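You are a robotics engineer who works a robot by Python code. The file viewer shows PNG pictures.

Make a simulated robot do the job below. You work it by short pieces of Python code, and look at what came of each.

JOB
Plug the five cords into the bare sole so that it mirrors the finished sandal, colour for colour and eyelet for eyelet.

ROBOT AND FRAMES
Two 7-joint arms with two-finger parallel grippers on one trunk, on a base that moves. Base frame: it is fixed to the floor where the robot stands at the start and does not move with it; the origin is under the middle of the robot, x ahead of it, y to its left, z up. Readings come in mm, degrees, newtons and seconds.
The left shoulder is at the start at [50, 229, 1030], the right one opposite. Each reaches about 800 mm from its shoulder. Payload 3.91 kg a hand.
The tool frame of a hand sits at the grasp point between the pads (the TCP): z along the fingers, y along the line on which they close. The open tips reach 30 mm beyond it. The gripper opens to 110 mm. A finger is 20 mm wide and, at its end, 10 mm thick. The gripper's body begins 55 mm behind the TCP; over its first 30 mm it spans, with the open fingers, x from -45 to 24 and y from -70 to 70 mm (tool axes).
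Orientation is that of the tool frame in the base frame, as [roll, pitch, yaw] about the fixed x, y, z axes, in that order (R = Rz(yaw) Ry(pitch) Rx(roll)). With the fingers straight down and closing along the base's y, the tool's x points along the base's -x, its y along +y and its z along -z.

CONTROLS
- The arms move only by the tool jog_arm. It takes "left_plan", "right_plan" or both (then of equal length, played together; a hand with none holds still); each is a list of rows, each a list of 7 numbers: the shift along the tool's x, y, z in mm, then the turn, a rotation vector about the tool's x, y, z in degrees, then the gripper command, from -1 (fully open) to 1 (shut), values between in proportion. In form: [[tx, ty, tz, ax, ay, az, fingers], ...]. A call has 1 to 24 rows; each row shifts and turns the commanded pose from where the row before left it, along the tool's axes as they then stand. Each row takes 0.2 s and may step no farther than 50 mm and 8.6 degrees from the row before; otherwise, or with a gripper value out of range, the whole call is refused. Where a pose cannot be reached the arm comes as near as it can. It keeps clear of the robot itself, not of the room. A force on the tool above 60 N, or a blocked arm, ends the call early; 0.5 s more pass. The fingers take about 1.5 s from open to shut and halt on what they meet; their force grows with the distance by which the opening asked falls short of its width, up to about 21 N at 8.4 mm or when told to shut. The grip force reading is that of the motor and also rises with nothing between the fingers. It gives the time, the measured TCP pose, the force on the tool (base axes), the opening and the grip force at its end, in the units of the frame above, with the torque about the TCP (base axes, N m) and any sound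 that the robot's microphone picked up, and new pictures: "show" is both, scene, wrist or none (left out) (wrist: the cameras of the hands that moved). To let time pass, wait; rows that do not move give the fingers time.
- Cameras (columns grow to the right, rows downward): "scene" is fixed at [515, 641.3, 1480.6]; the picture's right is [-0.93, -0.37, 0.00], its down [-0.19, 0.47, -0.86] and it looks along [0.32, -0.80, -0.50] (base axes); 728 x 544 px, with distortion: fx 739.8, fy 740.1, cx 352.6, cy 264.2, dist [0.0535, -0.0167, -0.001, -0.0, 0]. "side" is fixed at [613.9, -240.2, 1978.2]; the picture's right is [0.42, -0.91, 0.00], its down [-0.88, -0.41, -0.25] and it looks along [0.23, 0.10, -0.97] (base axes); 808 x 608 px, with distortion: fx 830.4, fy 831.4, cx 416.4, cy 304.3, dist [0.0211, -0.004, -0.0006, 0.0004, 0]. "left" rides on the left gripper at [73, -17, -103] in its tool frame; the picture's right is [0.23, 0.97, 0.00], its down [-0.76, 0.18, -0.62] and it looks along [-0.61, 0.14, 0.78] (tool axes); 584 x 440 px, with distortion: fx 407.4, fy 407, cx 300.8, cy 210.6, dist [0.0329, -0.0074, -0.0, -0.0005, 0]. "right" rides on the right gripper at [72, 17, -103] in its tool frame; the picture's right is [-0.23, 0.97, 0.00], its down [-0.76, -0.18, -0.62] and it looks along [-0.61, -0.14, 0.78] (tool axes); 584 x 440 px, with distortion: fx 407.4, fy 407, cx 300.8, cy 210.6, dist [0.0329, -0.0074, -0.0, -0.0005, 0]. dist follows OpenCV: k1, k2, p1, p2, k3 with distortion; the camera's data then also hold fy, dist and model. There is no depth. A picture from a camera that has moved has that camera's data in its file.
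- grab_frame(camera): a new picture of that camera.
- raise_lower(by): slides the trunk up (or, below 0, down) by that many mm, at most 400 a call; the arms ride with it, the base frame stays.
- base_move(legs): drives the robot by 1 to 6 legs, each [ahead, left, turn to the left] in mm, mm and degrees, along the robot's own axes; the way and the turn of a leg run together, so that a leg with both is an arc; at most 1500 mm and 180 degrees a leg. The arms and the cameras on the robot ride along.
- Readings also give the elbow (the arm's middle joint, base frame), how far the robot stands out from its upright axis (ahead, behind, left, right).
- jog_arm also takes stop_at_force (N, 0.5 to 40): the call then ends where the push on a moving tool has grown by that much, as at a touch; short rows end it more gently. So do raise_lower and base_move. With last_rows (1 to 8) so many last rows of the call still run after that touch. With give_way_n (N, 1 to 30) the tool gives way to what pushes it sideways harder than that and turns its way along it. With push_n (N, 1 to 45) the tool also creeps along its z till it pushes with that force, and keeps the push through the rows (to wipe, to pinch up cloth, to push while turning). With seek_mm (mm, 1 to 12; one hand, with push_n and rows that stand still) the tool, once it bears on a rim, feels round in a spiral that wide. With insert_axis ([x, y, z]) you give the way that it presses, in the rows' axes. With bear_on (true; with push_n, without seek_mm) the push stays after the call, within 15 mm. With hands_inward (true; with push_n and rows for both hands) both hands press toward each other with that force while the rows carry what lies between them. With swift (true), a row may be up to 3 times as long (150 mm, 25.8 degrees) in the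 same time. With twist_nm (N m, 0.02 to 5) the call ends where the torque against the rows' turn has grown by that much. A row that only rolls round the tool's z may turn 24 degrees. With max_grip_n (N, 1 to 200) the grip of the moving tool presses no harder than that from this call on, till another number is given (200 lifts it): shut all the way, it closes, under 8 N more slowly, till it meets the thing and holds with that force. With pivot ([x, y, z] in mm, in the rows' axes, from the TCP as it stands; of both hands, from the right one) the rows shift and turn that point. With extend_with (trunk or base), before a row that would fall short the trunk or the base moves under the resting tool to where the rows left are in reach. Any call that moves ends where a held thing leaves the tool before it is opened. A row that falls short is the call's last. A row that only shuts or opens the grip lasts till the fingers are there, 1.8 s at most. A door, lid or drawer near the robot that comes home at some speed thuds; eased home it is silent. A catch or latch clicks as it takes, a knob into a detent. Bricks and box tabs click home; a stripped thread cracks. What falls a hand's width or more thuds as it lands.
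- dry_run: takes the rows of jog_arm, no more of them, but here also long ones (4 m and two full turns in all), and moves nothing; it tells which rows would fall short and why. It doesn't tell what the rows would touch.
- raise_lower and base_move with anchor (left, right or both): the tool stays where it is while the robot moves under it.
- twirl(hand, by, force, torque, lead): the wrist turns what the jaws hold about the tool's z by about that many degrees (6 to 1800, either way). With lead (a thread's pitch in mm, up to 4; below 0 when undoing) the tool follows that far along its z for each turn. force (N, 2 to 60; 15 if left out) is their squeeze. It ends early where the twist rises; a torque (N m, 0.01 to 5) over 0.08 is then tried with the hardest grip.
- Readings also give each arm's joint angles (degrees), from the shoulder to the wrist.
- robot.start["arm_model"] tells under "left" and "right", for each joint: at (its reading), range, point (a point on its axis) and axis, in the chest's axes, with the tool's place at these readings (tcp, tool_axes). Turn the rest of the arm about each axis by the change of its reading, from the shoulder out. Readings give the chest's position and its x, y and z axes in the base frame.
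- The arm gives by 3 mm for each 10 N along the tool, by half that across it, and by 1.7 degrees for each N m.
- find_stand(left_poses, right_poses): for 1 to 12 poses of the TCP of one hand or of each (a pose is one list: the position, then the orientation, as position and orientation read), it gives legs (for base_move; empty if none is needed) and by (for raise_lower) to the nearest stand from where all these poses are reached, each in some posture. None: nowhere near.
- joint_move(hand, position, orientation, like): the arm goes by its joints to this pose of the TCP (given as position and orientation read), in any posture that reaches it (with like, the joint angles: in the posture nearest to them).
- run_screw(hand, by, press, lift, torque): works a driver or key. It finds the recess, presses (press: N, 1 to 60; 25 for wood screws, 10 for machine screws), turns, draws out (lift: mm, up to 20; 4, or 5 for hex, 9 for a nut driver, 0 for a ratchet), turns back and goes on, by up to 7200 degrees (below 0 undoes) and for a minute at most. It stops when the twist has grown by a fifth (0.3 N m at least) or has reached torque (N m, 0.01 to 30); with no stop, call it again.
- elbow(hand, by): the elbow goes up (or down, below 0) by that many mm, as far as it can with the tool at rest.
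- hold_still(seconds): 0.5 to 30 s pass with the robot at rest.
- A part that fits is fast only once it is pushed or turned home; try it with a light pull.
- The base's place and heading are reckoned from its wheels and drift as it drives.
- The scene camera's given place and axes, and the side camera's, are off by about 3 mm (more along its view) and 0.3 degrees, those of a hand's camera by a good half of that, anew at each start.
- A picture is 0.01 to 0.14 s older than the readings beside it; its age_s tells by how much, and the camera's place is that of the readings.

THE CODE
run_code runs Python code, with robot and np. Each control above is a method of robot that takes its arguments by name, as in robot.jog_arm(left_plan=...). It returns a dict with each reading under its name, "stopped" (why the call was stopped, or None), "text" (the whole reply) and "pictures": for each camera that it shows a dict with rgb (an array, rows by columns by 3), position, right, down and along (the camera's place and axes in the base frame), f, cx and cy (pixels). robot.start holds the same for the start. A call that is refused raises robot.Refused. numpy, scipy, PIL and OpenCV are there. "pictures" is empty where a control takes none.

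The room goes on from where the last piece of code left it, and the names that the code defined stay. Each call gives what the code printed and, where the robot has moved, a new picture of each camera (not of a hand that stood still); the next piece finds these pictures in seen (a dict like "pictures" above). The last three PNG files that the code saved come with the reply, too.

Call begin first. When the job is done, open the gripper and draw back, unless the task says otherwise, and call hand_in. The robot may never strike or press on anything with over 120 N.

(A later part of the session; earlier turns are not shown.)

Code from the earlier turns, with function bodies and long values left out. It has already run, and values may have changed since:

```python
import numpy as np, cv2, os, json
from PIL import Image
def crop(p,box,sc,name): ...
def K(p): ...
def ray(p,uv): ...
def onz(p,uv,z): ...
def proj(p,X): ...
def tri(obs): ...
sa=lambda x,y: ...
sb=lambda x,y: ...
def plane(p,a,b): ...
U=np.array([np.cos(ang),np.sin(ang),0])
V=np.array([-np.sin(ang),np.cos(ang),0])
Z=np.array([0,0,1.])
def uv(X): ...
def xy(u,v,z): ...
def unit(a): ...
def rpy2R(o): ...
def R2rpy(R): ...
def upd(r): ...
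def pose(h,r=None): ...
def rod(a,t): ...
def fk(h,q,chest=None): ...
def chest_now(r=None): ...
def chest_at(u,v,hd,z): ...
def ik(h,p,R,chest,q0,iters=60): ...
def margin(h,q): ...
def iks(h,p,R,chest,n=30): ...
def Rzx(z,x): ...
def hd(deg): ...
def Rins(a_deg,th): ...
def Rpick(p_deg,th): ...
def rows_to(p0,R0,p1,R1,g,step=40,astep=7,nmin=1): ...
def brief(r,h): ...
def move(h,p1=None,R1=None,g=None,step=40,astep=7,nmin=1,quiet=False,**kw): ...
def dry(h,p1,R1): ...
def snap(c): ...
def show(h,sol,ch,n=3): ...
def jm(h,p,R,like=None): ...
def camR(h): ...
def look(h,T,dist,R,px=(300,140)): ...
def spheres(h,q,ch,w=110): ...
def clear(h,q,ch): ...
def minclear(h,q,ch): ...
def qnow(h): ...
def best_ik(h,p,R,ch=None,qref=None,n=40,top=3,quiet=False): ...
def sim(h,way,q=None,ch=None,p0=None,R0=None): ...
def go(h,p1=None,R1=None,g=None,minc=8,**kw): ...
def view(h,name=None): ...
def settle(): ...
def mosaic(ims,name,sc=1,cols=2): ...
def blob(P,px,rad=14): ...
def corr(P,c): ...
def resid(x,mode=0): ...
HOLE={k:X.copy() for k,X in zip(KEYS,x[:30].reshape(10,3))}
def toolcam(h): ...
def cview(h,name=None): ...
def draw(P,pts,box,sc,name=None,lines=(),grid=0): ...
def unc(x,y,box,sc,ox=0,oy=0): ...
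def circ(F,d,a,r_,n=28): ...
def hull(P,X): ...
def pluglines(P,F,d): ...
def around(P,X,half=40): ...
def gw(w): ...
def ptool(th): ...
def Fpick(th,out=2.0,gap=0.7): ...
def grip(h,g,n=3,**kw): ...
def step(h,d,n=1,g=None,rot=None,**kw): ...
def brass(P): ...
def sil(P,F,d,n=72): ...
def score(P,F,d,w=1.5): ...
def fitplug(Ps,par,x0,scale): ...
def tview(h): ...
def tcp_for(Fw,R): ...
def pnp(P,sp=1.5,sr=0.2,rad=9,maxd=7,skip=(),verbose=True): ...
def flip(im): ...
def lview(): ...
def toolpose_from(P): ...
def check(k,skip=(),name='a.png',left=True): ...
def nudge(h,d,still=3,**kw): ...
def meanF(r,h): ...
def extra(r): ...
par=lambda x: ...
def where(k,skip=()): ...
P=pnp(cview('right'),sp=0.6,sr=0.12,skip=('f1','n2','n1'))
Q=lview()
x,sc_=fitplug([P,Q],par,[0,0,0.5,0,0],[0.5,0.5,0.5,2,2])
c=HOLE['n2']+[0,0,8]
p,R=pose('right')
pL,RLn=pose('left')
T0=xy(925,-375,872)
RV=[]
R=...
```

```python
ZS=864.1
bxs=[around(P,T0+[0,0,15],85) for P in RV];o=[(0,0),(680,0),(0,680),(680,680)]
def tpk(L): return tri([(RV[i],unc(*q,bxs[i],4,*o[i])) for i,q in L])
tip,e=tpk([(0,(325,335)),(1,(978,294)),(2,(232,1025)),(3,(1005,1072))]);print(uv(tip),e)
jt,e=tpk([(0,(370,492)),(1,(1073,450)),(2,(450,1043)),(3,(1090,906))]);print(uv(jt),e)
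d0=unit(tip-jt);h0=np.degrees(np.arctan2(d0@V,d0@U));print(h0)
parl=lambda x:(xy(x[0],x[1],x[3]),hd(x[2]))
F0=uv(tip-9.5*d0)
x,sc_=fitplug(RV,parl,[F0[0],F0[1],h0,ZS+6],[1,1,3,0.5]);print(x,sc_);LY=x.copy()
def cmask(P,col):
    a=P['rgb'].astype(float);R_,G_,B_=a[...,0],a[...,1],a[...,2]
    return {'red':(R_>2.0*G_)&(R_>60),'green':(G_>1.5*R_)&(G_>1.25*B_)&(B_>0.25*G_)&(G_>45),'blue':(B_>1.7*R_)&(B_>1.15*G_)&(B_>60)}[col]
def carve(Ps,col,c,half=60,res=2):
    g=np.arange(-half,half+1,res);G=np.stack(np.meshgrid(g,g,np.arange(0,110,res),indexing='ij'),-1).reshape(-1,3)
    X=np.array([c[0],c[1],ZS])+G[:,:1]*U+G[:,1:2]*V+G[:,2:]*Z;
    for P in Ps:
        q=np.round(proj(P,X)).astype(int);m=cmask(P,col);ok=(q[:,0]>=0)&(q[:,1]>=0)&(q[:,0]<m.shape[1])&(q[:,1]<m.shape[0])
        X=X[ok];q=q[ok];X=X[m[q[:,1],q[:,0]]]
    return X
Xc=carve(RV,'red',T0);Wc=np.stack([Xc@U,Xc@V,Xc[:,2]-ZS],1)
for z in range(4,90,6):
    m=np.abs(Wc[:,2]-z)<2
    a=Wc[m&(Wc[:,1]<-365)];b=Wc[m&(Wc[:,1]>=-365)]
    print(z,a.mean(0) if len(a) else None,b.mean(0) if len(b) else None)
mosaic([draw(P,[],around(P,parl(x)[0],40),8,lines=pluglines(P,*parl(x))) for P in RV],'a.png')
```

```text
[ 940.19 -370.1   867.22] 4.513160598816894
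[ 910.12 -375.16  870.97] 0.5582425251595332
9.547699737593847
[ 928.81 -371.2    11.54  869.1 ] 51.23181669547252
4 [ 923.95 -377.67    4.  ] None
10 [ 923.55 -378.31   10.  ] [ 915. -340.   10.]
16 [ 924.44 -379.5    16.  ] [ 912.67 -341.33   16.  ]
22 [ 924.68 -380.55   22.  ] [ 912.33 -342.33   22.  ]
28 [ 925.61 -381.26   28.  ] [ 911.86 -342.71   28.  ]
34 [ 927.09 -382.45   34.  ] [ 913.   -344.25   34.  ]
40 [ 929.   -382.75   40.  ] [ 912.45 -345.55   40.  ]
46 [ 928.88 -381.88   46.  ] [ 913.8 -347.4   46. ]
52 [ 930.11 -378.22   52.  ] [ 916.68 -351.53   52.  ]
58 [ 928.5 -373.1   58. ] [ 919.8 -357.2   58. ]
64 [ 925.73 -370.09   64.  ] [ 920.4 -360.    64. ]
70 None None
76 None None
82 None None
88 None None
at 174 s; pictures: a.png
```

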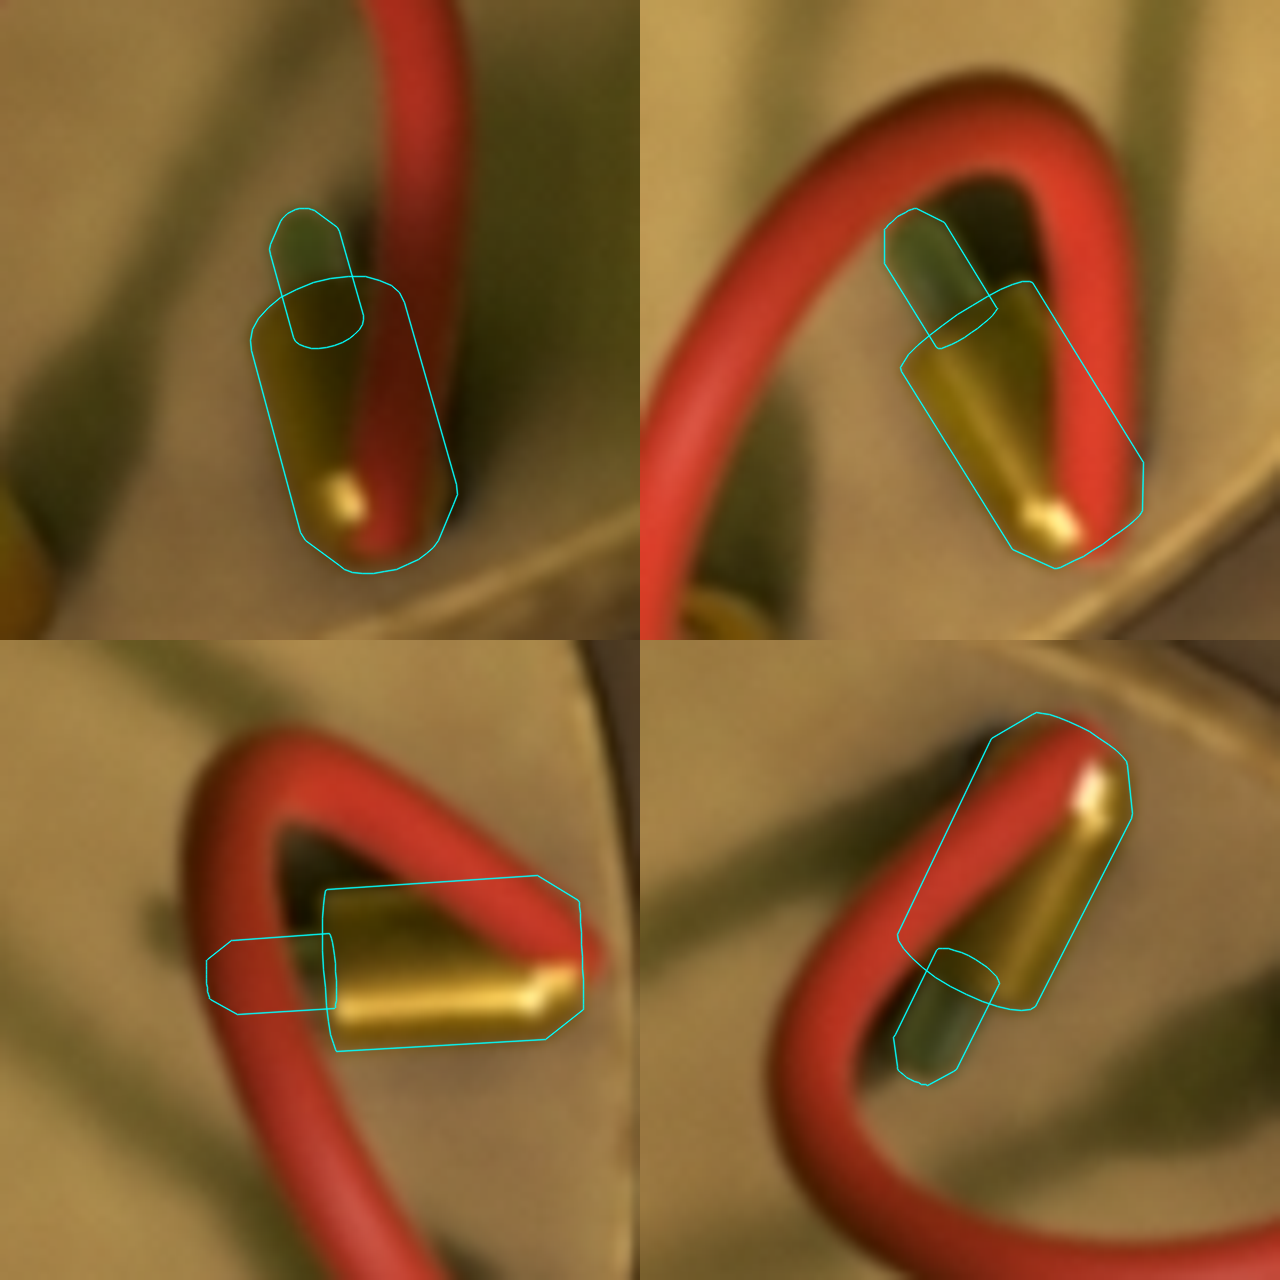

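```python
def jsim(h,q0,q1,ch=None):
    ch=ch or chest_now();w=(999,);ps=[]
    for t in np.linspace(0,1,31):
        q=q0+(np.array(q1)-q0)*t;c=minclear(h,q,ch);p,R,_,_=fk(h,q,ch);ps.append(uv(p+30*R[:,2]))
        if c[0]<w[0]: w=c
    ps=np.array(ps);return w,ps.min(0),ps.max(0)
TH=45;p_,n_=ptool(TH);Ft=Fpick(TH,out=-1.7);print(Ft)
Fl=xy(LY[0],LY[1],ZS+6);Rp=Rpick(LY[2],TH);pp=Fl-Rp@Ft
pw=xy(830,-300,1010);Rw=Rins(-10,55)
qa,e,mg,w=sim('right',[(pw,Rw)]);print(qa,e,mg,w)
qb,e=ik('right',pw,Rw,chest_now(),[100,70,-110,120,40,-50,-110]);print(qb,e,jsim('right',qa,qb))
way=[(pw,Rins(-10,45)),(pw,Rins(-10,45)@rod(Z,np.radians(90))),(pw,Rpick(0,45)),(pp-60*Rp[:,2],Rp),(pp,Rp)]
print('cam dir mid',uv(way[1][1][:,0]))
q=qb;p0,R0=pw,Rw
for p1,R1 in way:
    q,e,mg,w=sim('right',[(p1,R1)],q=q,p0=p0,R0=R0);print(q,e,mg,w);p0,R0=p1,R1
```

```text
[-2.55  0.   35.05]
[ -21.03  119.53    2.9   131.59 -152.24   44.94  103.67] 0.009134842283853249 8.801012467553932 (55, 'shelf', 'wrist')
[ 103.12   84.77 -108.95  131.6    34.83  -59.74 -106.3 ] 0.0018644294257434146 ((26, 'wall', 'elbow'), array([ 801.27, -307.49,  968.86]), array([ 880.36, -226.93, 1109.46]))
cam dir mid [-0.17 -0.98  0.  ]
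[ 106.3    82.01 -107.    127.33   51.48  -64.21 -115.3 ] 0.009044276362280862 14.344303762639186 (31, 'wall', 'elbow')
[ 102.09   82.17 -102.5   127.3    51.43  -64.68  -25.78] 0.09261789332155748 16.685893099789865 (32, 'wall', 'elbow')
[ 99.12  85.68 -99.11 125.72  57.95 -56.61  49.67] 0.17437226333889327 16.941323621630147 (29, 'wall', 'elbow')
[  92.25   87.05 -105.68  103.85   79.93  -32.23    9.53] 0.12544304019172578 22.705859533076733 (28, 'wall', 'elbow')
[  87.9    77.   -108.54   93.95   78.85  -24.91   12.17] 0.015027552432358869 38.458403330296775 (31, 'wall', 'elbow')
at 174 s; pictures: none, as the robot has not moved
```

```python
go('right',pw,Rw,g=gw(21.5))
print(jsim('right',qnow('right'),qb))
jm('right',pw,Rw,qb)
for p1,R1 in way[:4]: go('right',p1,R1)
go('right',pp-28*Rp[:,2],Rp,step=8);settle()
P=pnp(cview('right'),sp=0.6,sr=0.12,skip=('n2','n1'));pc,Rc=toolpose_from(P);print('F in tool',Rc.T@(Fl-pc),'want',Ft+[0,0,28])
draw(P,[],(200,40,420,260),4.5,'a.png',lines=pluglines(P,Fl,hd(LY[2])));
```

```text
right uvz [ 827.88 -298.94 1009.7 ] rpy [-180.0, -54.8, -3.4] F [-0.3, 0.8, 0.5] w 21.4 gf 0.1 q [-20.8, 116.6, 3.9, 132.0, -150.9, 46.1, 99.8] elb [ 477.44 -446.32 1267.6 ] stop None
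((26, 'wall', 'elbow'), array([ 801.12, -305.7 ,  967.69]), array([ 881.3 , -216.13, 1111.17]))
right uvz [ 829.64 -299.44 1010.4 ] rpy [179.9, -54.8, -3.3] F [-0.2, 0.7, -0.4] w 21.4 gf 0.0 q [60.2, 84.3, -68.0, 131.3, 31.5, -60.5, -107.8] elb [ 457.38 -474.93 1143.4 ] stop None
right uvz [ 829.68 -299.95 1010.4 ] rpy [-179.9, -45.3, -3.3] F [-0.1, 1.1, -0.2] w 21.4 gf 0.1 q [63.7, 81.8, -65.6, 127.6, 46.9, -66.1, -117.3] elb [ 466.98 -472.8  1139.7 ] stop None
right uvz [ 830.31 -301.43 1010.1 ] rpy [-134.9, -0.1, -93.8] F [0.4, 0.4, 0.3] w 21.4 gf 0.0 q [56.9, 80.7, -58.0, 127.3, 46.7, -68.1, -28.0] elb [ 471.83 -472.65 1132.5 ] stop None
right uvz [ 829.45 -299.32 1009.2 ] rpy [179.9, 45.0, -173.9] F [0.4, 0.6, 0.7] w 21.4 gf 0.1 q [49.5, 84.4, -51.3, 125.9, 53.7, -57.9, 49.5] elb [ 453.73 -473.41 1139.9 ] stop None
right uvz [ 862.99 -386.58  936.2 ] rpy [179.8, 44.9, -162.0] F [0.0, 0.8, -0.8] w 21.4 gf 0.1 q [42.5, 85.5, -54.9, 102.5, 78.7, -34.1, 7.6] elb [ 443.64 -477.99 1130.5 ] stop None
right uvz [ 883.7  -378.77  912.8 ] rpy [179.9, 44.9, -161.9] F [-0.7, 0.0, -0.3] w 21.4 gf 0.0 q [41.7, 80.2, -53.4, 98.9, 75.1, -35.4, 8.3] elb [ 463.76 -471.03 1101.2 ] stop None
pnp ['f3', 'f4', 'f5', 'n3', 'n4'] corr [-0.45  0.41  0.28 -0.01  0.15 -0.08] res [0.15 0.09 0.26 0.18 0.12]
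F in tool [-1.63 -1.01 62.39] want [-2.55  0.   63.05]
at 193 s; pictures: scene, right, side, a.png
```

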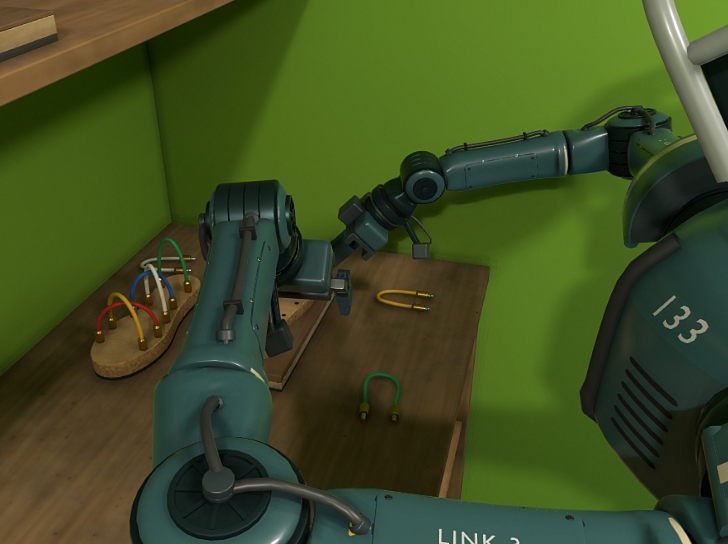

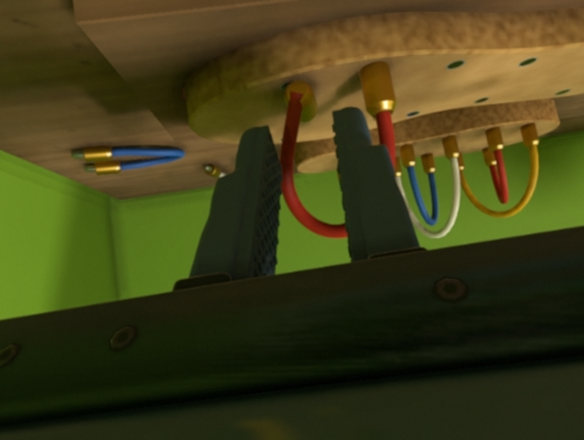

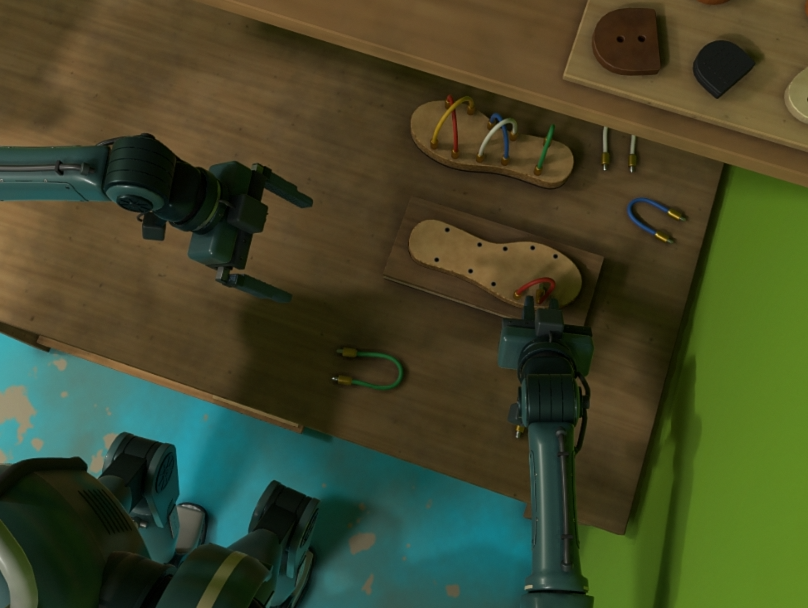

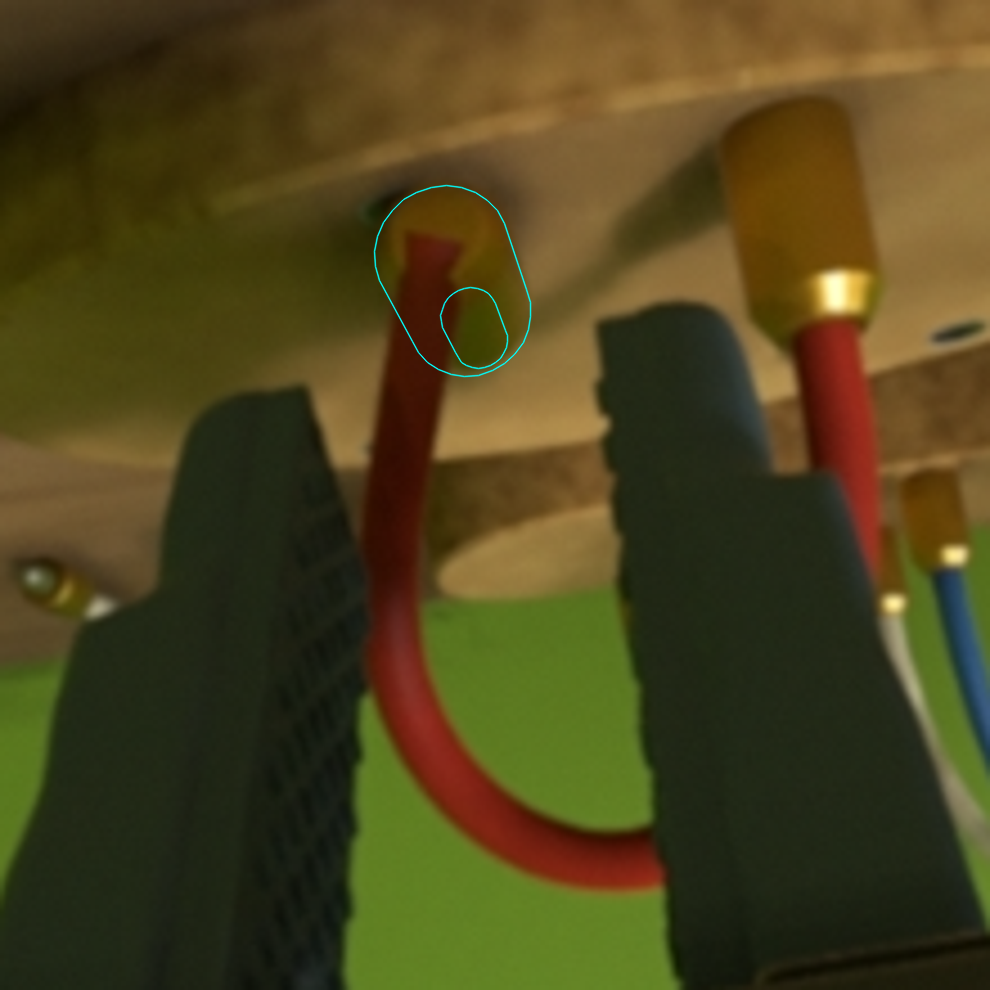

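```python
p,R=pose('right')
r=step('right',R@np.array([0.9,-2.0,20]),5,stop_at_force=3);settle()
P=pnp(cview('right'),sp=0.6,sr=0.12,skip=('n2','n1'));pc,Rc=toolpose_from(P);e=Rc.T@(Fl-pc);print('F in tool',e,'want',Ft)
d=Rc@(e-Ft);print(uv(d))
r=step('right',d+[0,0,2.0],3,stop_at_force=3)
r=step('right',[0,0,-4.0],6,stop_at_force=2.0);settle()
P2=pnp(cview('right'),sp=0.6,sr=0.12,skip=('n2','n1'));pc,Rc=toolpose_from(P2);e=Rc.T@(Fl-pc);print('F in tool',e,'p,n',e@p_,e@n_,'want',Ft@p_,Ft@n_,'A z',(pc+Rc@[10,0,30])[2]-ZS)
mosaic([draw(Q,[],(230,70,390,230),4.5,lines=pluglines(Q,Fl,hd(LY[2]))) for Q in (P,P2)],'a.png')
```

```text
right uvz [ 896.57 -378.02  895.7 ] rpy [179.9, 44.8, -162.0] F [0.0, -0.1, -0.7] w 21.4 gf 0.1 q [41.7, 76.5, -53.7, 95.2, 73.9, -35.3, 7.0] elb [ 474.59 -468.74 1089.1 ] stop None
pnp ['f3', 'f4', 'n3', 'n4'] corr [0.18 0.32 1.07 0.   0.07 0.01] res [0.35 0.01 0.17 0.02]
F in tool [-2.94  0.42 41.43] want [-2.55  0.   35.05]
[ 4.61  1.37 -4.24]
right uvz [ 900.64 -376.78  893.9 ] rpy [179.9, 44.7, -161.9] F [-0.3, -0.3, 0.0] w 21.4 gf 0.1 q [42.0, 75.4, -53.7, 94.2, 73.5, -35.6, 6.8] elb [ 481.85 -465.94 1086.6 ] stop None
right uvz [ 900.46 -376.56  892.1 ] rpy [-180.0, 45.1, -161.8] F [0.5, 0.4, 2.5] w 21.3 gf 0.1 q [41.7, 75.4, -53.8, 94.2, 73.2, -35.1, 7.0] elb [ 478.8  -464.49 1082.5 ] stop None
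pnp ['f3', 'n3', 'n4'] corr [ 0.26  0.53  1.48 -0.01  0.16 -0.01] res [0.59 0.26 0.08]
F in tool [-3.48 -0.14 35.28] p,n 27.409157803607098 22.483297493125473 want 26.584271247461903 22.9842712474619 A z 0.18191537987399897
at 198 s; pictures: scene, right, side, a.png
```

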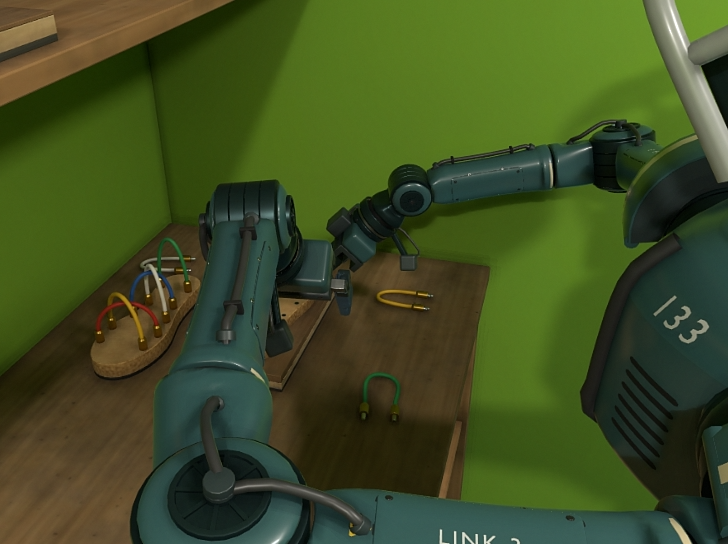

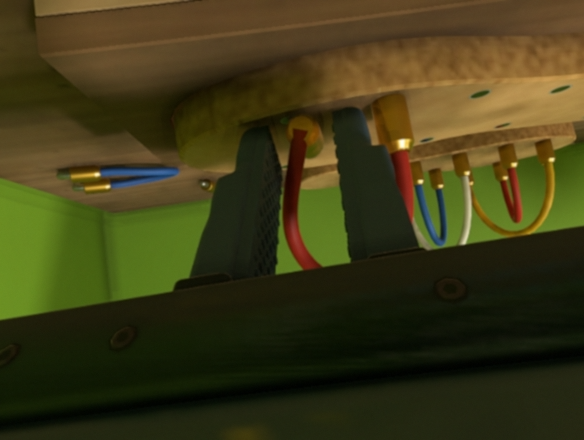

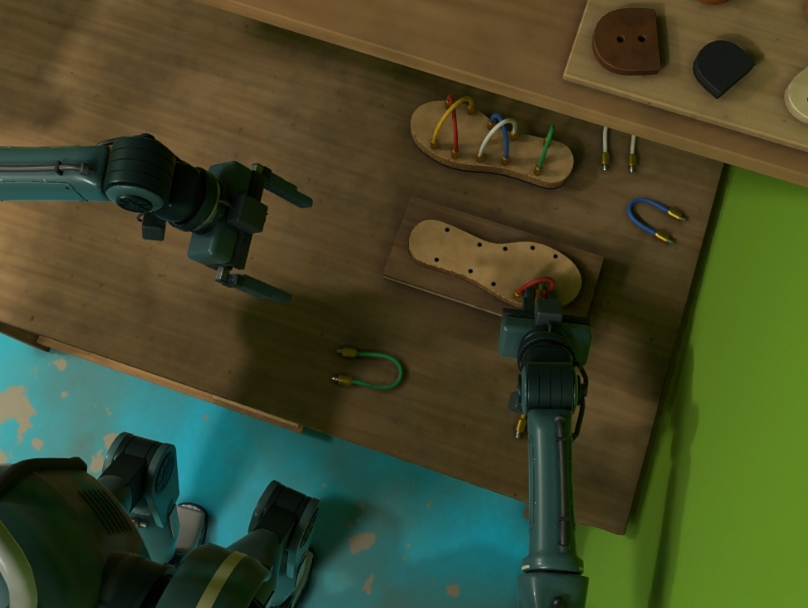

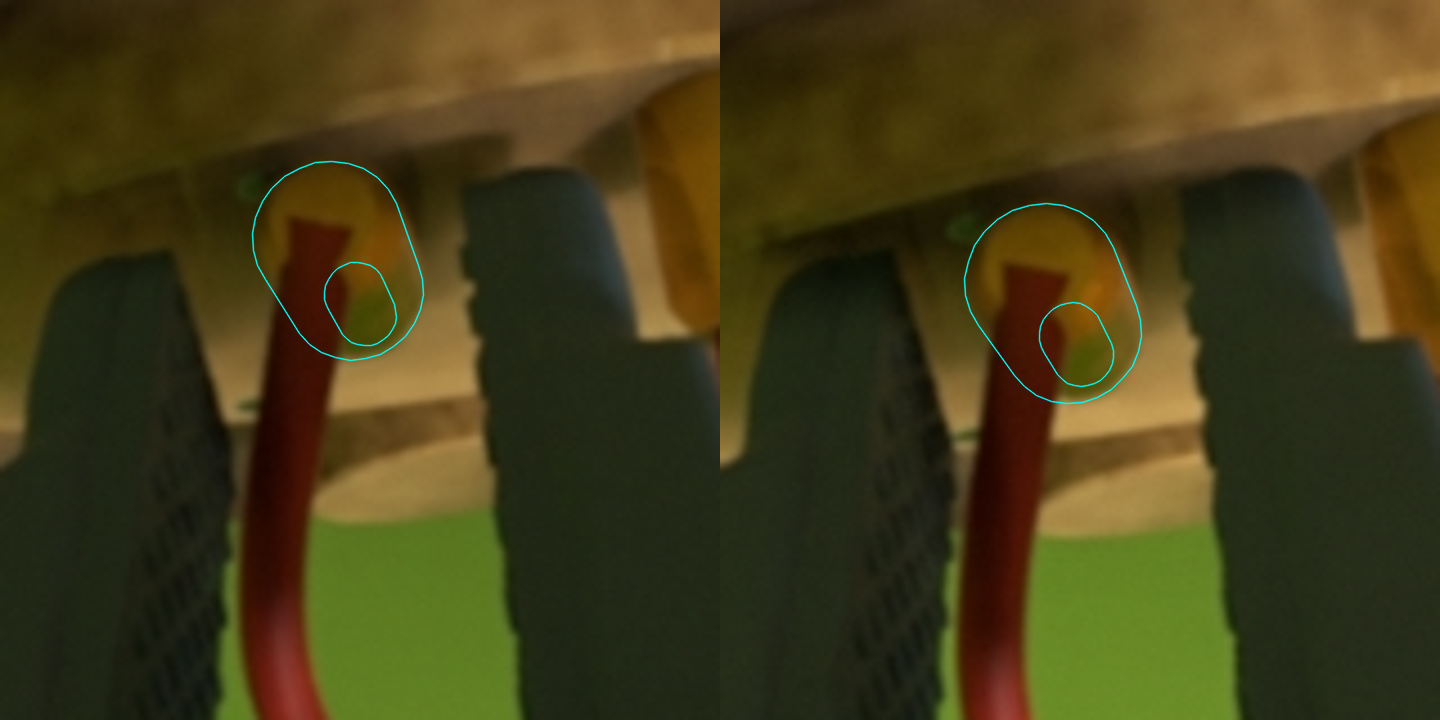

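```python
r=nudge('right',[0,0,1.4]+1.2*hd(LY[2]));print(meanF(r,'right'))
P2=pnp(cview('right'),sp=0.6,sr=0.12,skip=('n2','n1'));pc,Rc=toolpose_from(P2);e=Rc.T@(Fl-pc);print('F in tool',e,'p,n',e@p_,e@n_,'A z',(pc+Rc@[10,0,30])[2]-ZS)
r=grip('right',1.0,4);Pa=tview('right')
HELD={'F':np.array([e[0],0,e[2]]),'d':p_.copy()}
r=step('right',xy(5,-3,28),6);settle();Pb=tview('right')
mosaic([draw(Q,[],(230,70,390,230),4.5,lines=pluglines(Q,HELD['F'],HELD['d'])) for Q in (Pa,Pb)],'a.png')
Q=pnp(cview('left'),skip=('n1','n2'));p,R=pose('right')
Image.fromarray(flip(draw(Q,[],around(Q,p+R@HELD['F'],50),9,lines=pluglines(Q,p+R@HELD['F'],R@HELD['d'])))).save('b.png')
```

```text
[-1.75 -0.42  2.49]
pnp ['f3', 'n3', 'n4'] corr [-0.35  0.3   1.08  0.01  0.02 -0.04] res [0.21 0.29 0.1 ]
F in tool [-3.24 -0.22 34.76] p,n 26.874428242418958 22.28833863886433 A z 0.01061625534725863
right uvz [ 900.88 -375.5   892.1 ] rpy [180.0, 44.9, -162.0] F [0.5, -0.6, 2.0] w 10.8 gf 21.0 q [41.8, 75.1, -53.7, 94.0, 73.0, -35.3, 7.1] elb [ 480.95 -466.75 1082.4 ] stop None
right uvz [ 906.65 -379.68  920.2 ] rpy [-179.9, 44.8, -161.9] F [0.1, 0.0, -0.3] w 10.8 gf 21.1 q [44.5, 75.6, -52.0, 94.2, 75.4, -39.5, 5.5] elb [ 482.61 -465.43 1085.1 ] stop None
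pnp ['f2', 'f3', 'f4', 'f5', 'n3', 'n4', 'n5'] corr [ 0.47 -0.08 -1.51 -0.07  0.28 -0.11] res [0.05 0.14 0.04 0.14 0.1  0.08 0.04]
at 202 s; pictures: scene, right, side, a.png, b.png
```

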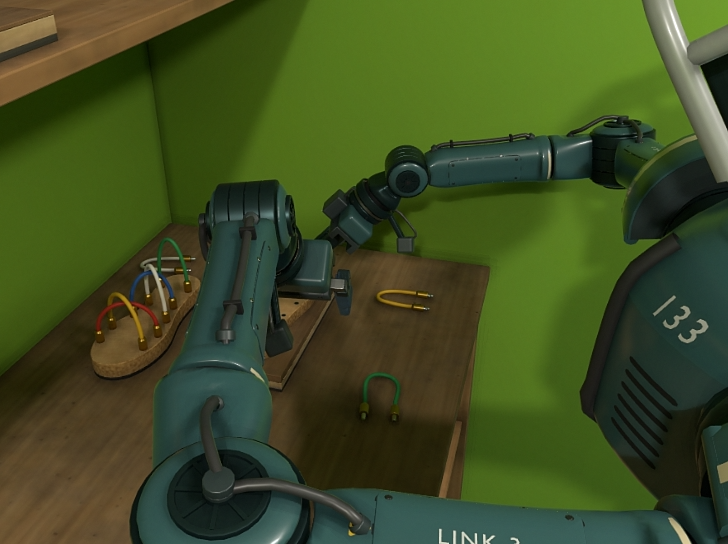

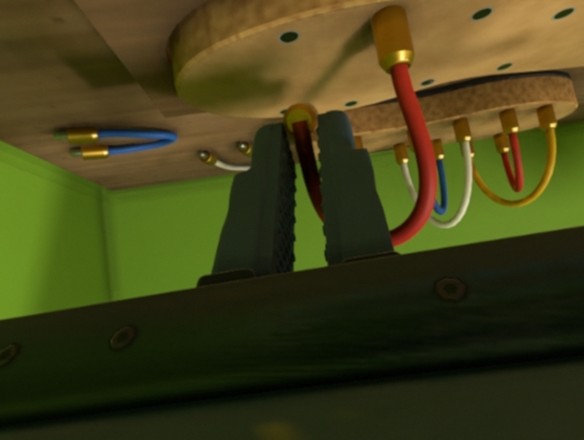

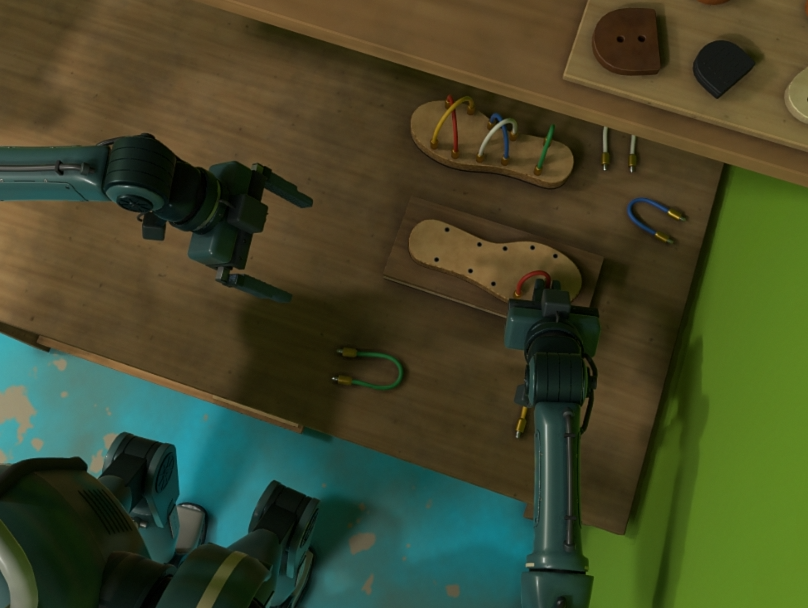

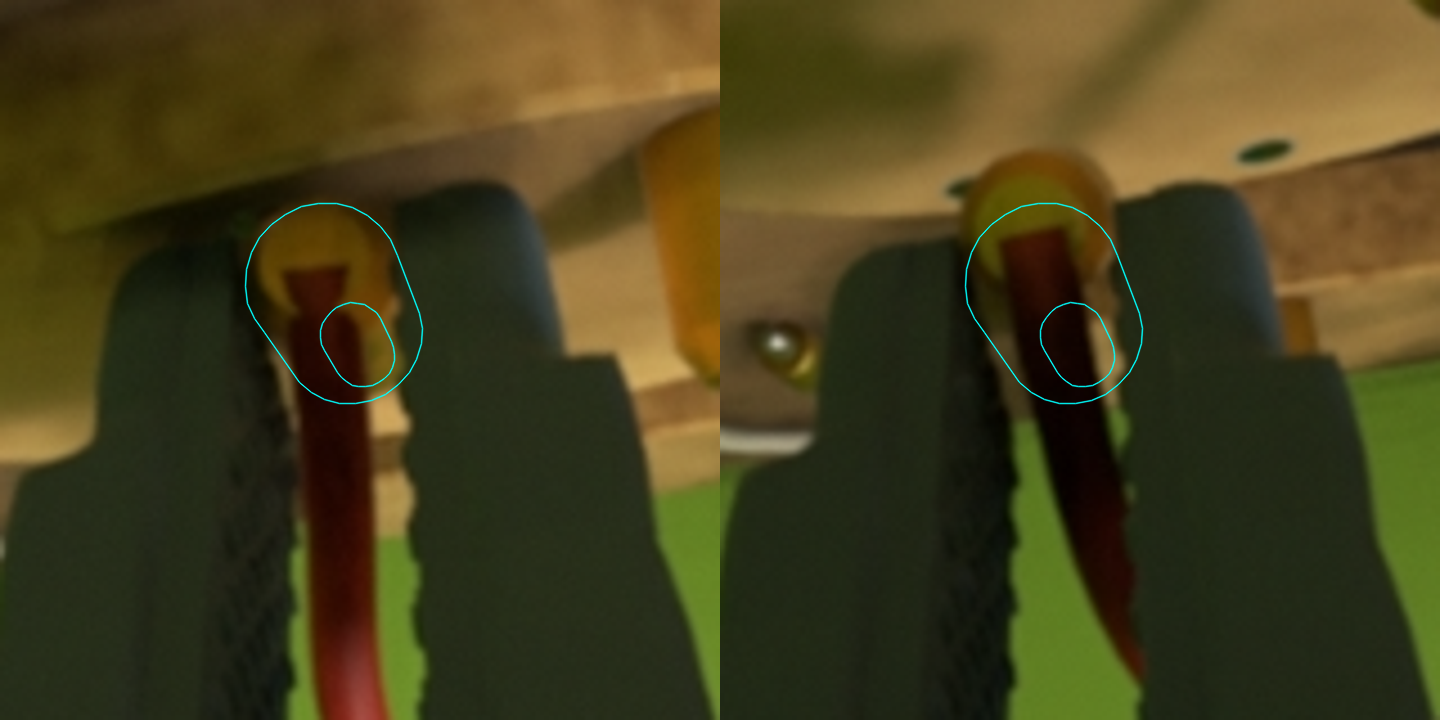

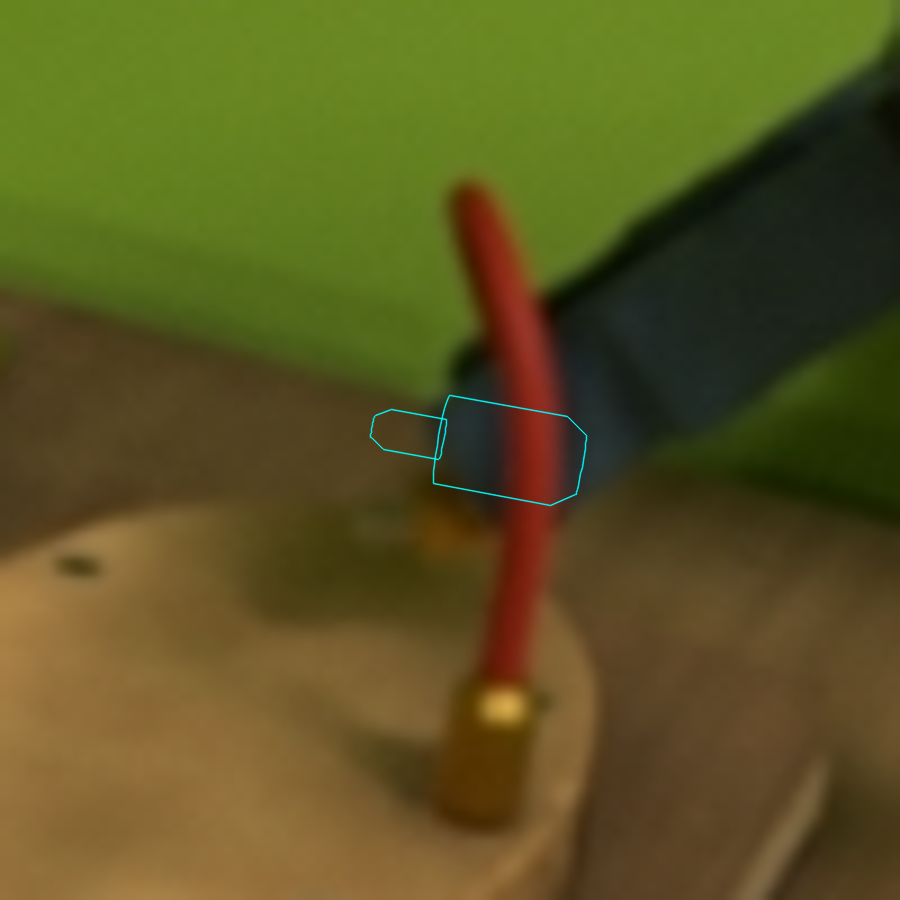

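```python
r=upd(robot.hold_still(seconds=1.5));brief(r,'right');Pc=tview('right')
RL=Rpick(-88,45);pl=look('left',HOLE['f1']-30*U+[0,0,20],345,RL,px=(300,135));print(uv(pl))
print(sim('left',[(pl,RL)]))
go('left',pl,RL);settle()
PLft=pnp(cview('left'),skip=('n1','n2'));Q=PLft;p,R=pose('right');Pd=tview('right')
Image.fromarray(flip(draw(Q,[],around(Q,p+R@HELD['F'],45),11,lines=pluglines(Q,p+R@HELD['F'],R@HELD['d'])))).save('b.png')
mosaic([draw(Q,[],(260,80,360,180),7,lines=pluglines(Q,HELD['F'],HELD['d'])) for Q in (Pa,Pb,Pc,Pd)],'a.png')
```

```text
right uvz [ 907.16 -380.44  920.5 ] rpy [179.9, 44.8, -161.9] F [-0.3, 0.0, -0.2] w 10.8 gf 21.4 q [44.4, 75.6, -52.0, 94.2, 75.5, -39.5, 5.4] elb [ 480.74 -465.11 1087.9 ] stop None
[ 927.99 -175.9   966.79]
(array([ 85.05, -21.  , -90.08,  23.48, 122.16, -55.49, -55.22]), np.float64(2.519441468597037), np.float64(2.0), (107, 'shelf', 'wrist'))
left uvz [ 928.54 -175.14  966.6 ] rpy [179.8, 44.9, 98.2] F [0.4, 0.6, 0.3] w 110.2 gf 0.0 q [83.4, -23.9, -80.5, 17.8, 112.9, -59.0, -57.3] elb [ 689.08  145.33 1121.7 ] stop None
pnp ['f1', 'f2', 'f3', 'f4', 'n3', 'n4'] corr [ 0.52  0.2  -2.04 -0.07  0.12 -0.19] res [0.01 0.01 0.06 0.19 0.3  0.14]
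at 206 s; pictures: scene, left, side, b.png, a.png
```

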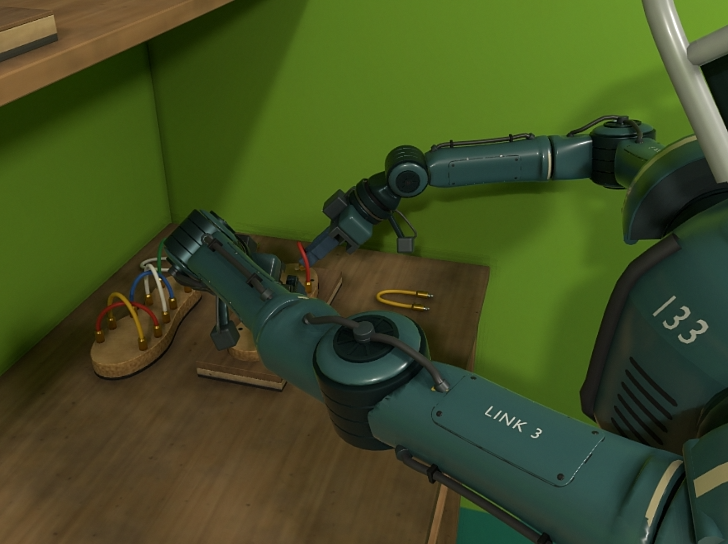

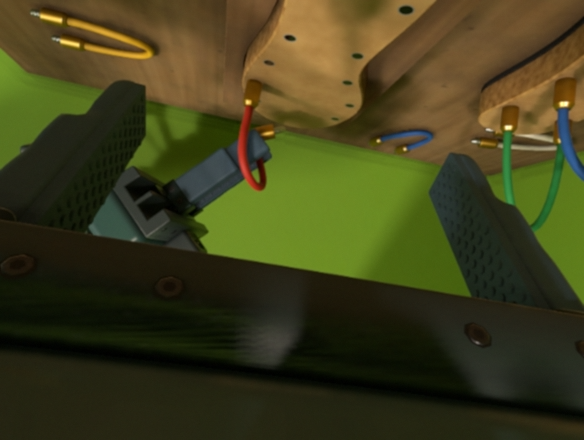

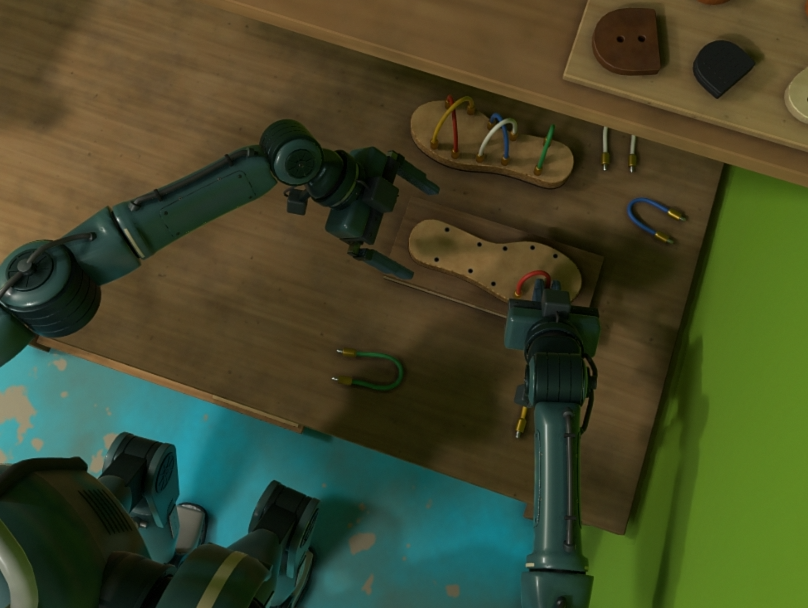

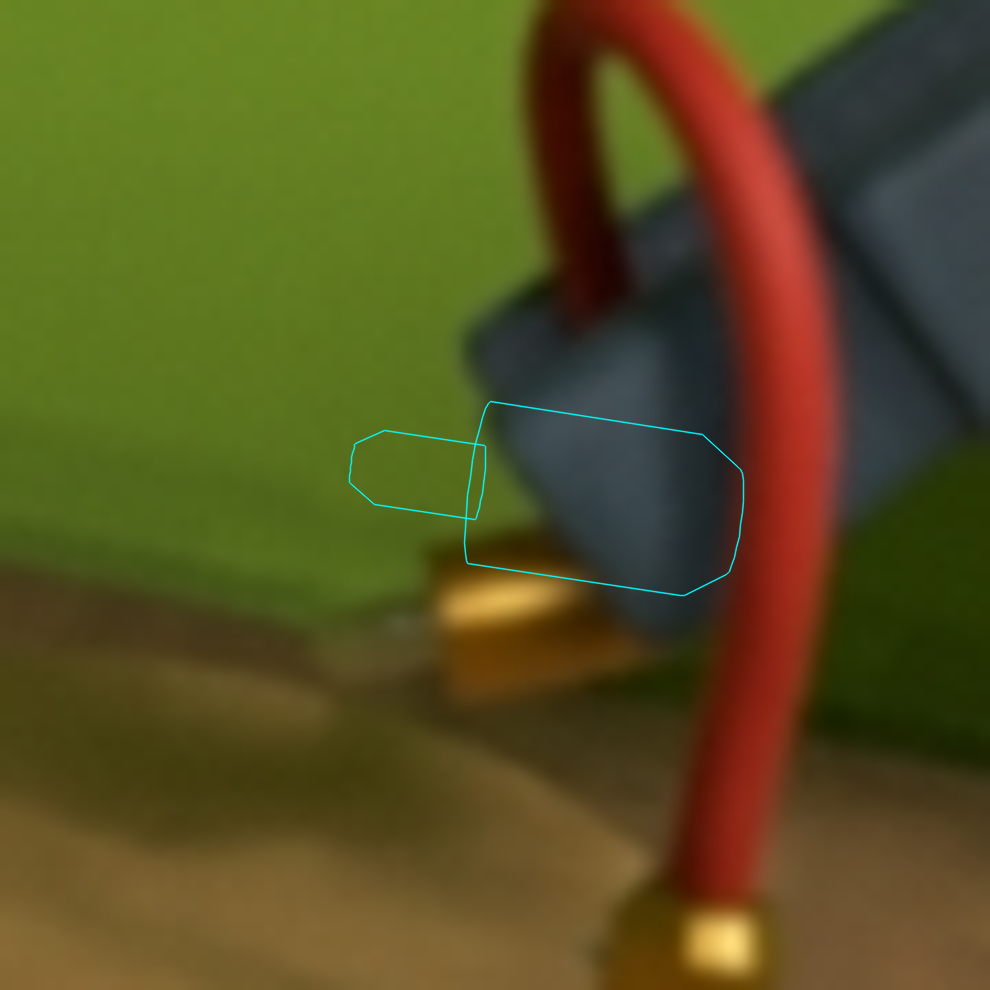

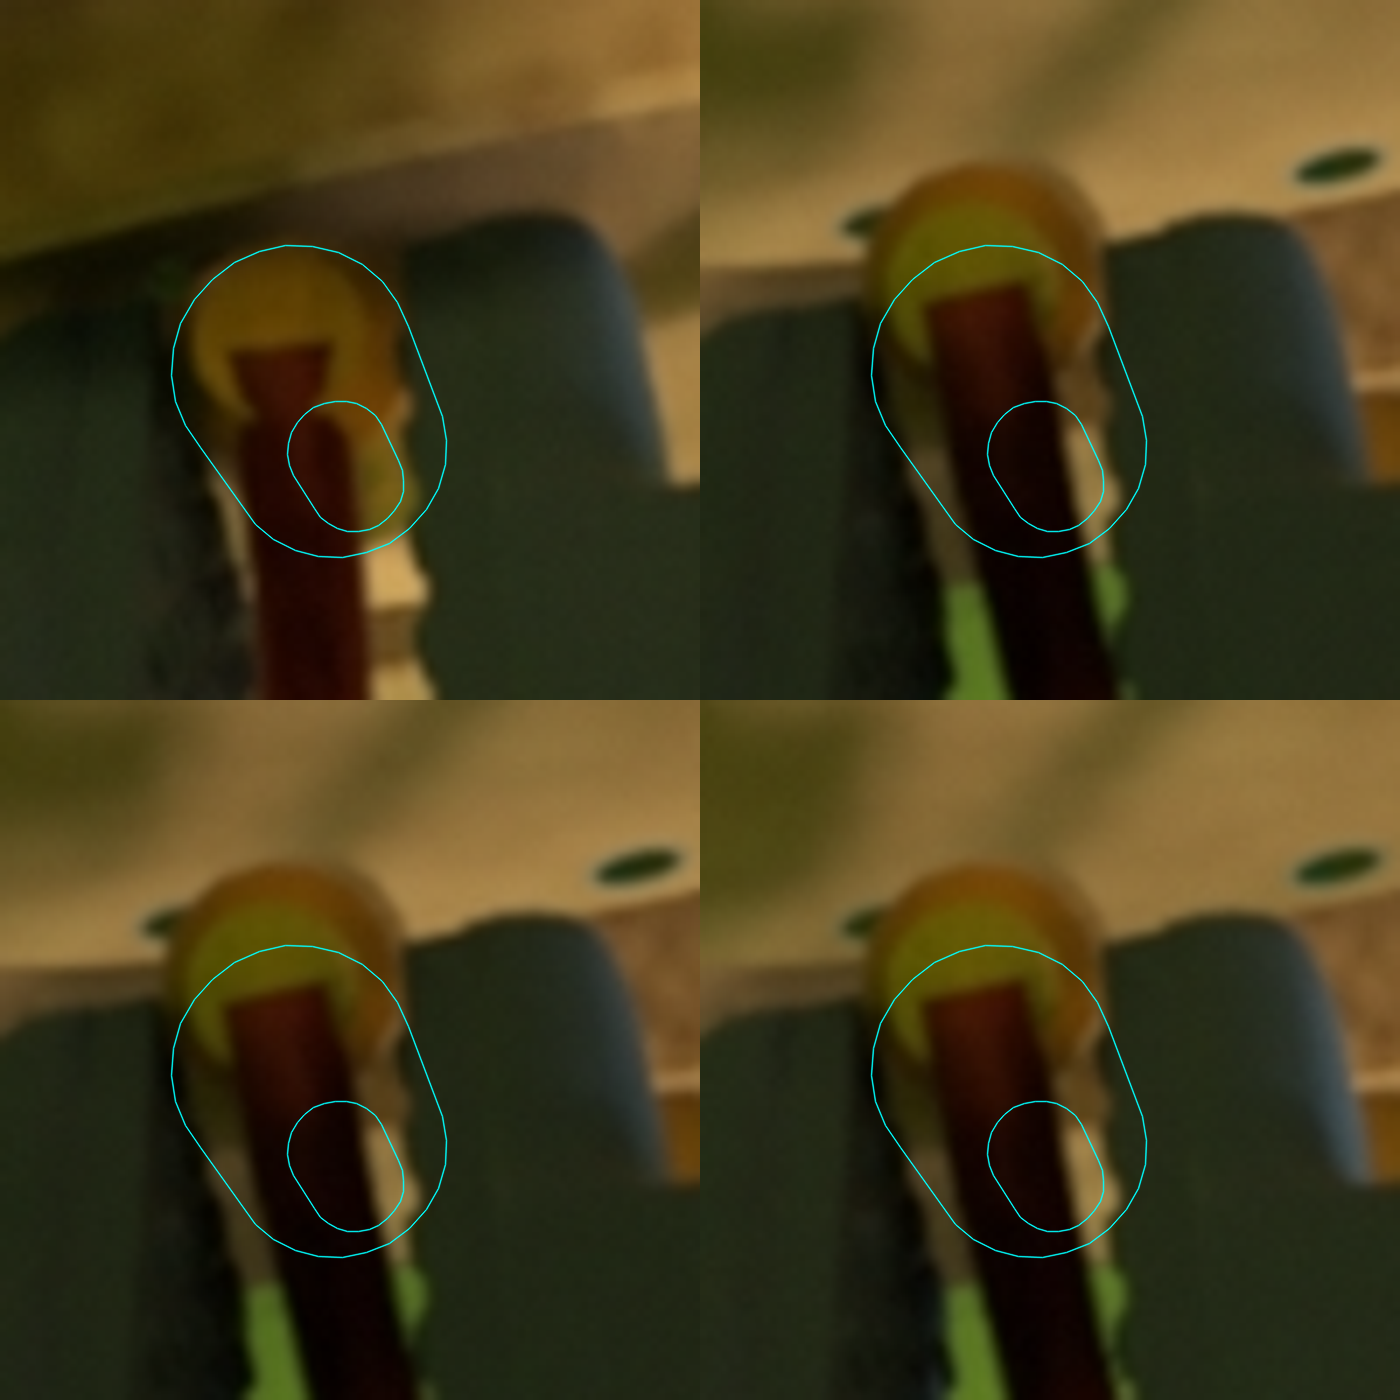

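```python
def moved(P,p,R):   # express a world camera in the right tool's frame
    Q=dict(P);Q['position']=R.T@(np.array(P['position'])-p)
    for k in('right','down','along'): Q[k]=R.T@np.array(P[k])
    return Q
Pw=pnp(cview('right'),sp=0.6,sr=0.12,skip=('n2','n1'));pc,Rc=toolpose_from(Pw)
Qt=moved(PLft,pc,Rc);bx=around(PLft,p+R@HELD['F'],45)
def onplane(P,px,n,c):
    o,d=ray(P,px);return o+d*(c-o@n)/(d@n)
def unf(x,y,box,sc): return (box[2]-x/sc-0.5,box[3]-y/sc-0.5)
Y=np.array([0,1.,0])
a=onplane(Qt,unf(430,552,bx,11),Y,0);b=onplane(Qt,unf(462,700,bx,11),Y,0);c=onplane(Qt,unf(640,655,bx,11),Y,0)
print('F',(a+b)/2,np.linalg.norm(a-b),'theta',np.degrees(np.arctan2(-(b-c)[0],(b-c)[2])),'tip',onplane(Qt,unf(315,662,bx,11),Y,0))
parh=lambda x:(np.array([x[0],0,x[1]]),ptool(x[2])[0])
F0=(a+b)/2;x,sc_=fitplug([Qt,Pd],parh,[F0[0],F0[2],22],[0.5,0.5,2]);print(x,sc_)
mosaic([flip(draw(Qt,[],around(Qt,parh(x)[0],30),11,lines=pluglines(Qt,*parh(x)))),draw(Pd,[],(260,80,360,180),6.6,lines=pluglines(Pd,*parh(x)))],'a.png')
```

```text
pnp ['f2', 'f3', 'f4', 'n3'] corr [ 0.54 -0.58  1.07  0.07  0.11  0.04] res [0.11 0.47 0.15 0.14]
F [ 4.61  0.   42.16] 11.666279893706484 theta 21.342866178493136 tip [ 1.1   0.   51.67]
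[ 3.78 42.87 23.01] 29.94367765422828
at 206 s; pictures: a.png
```

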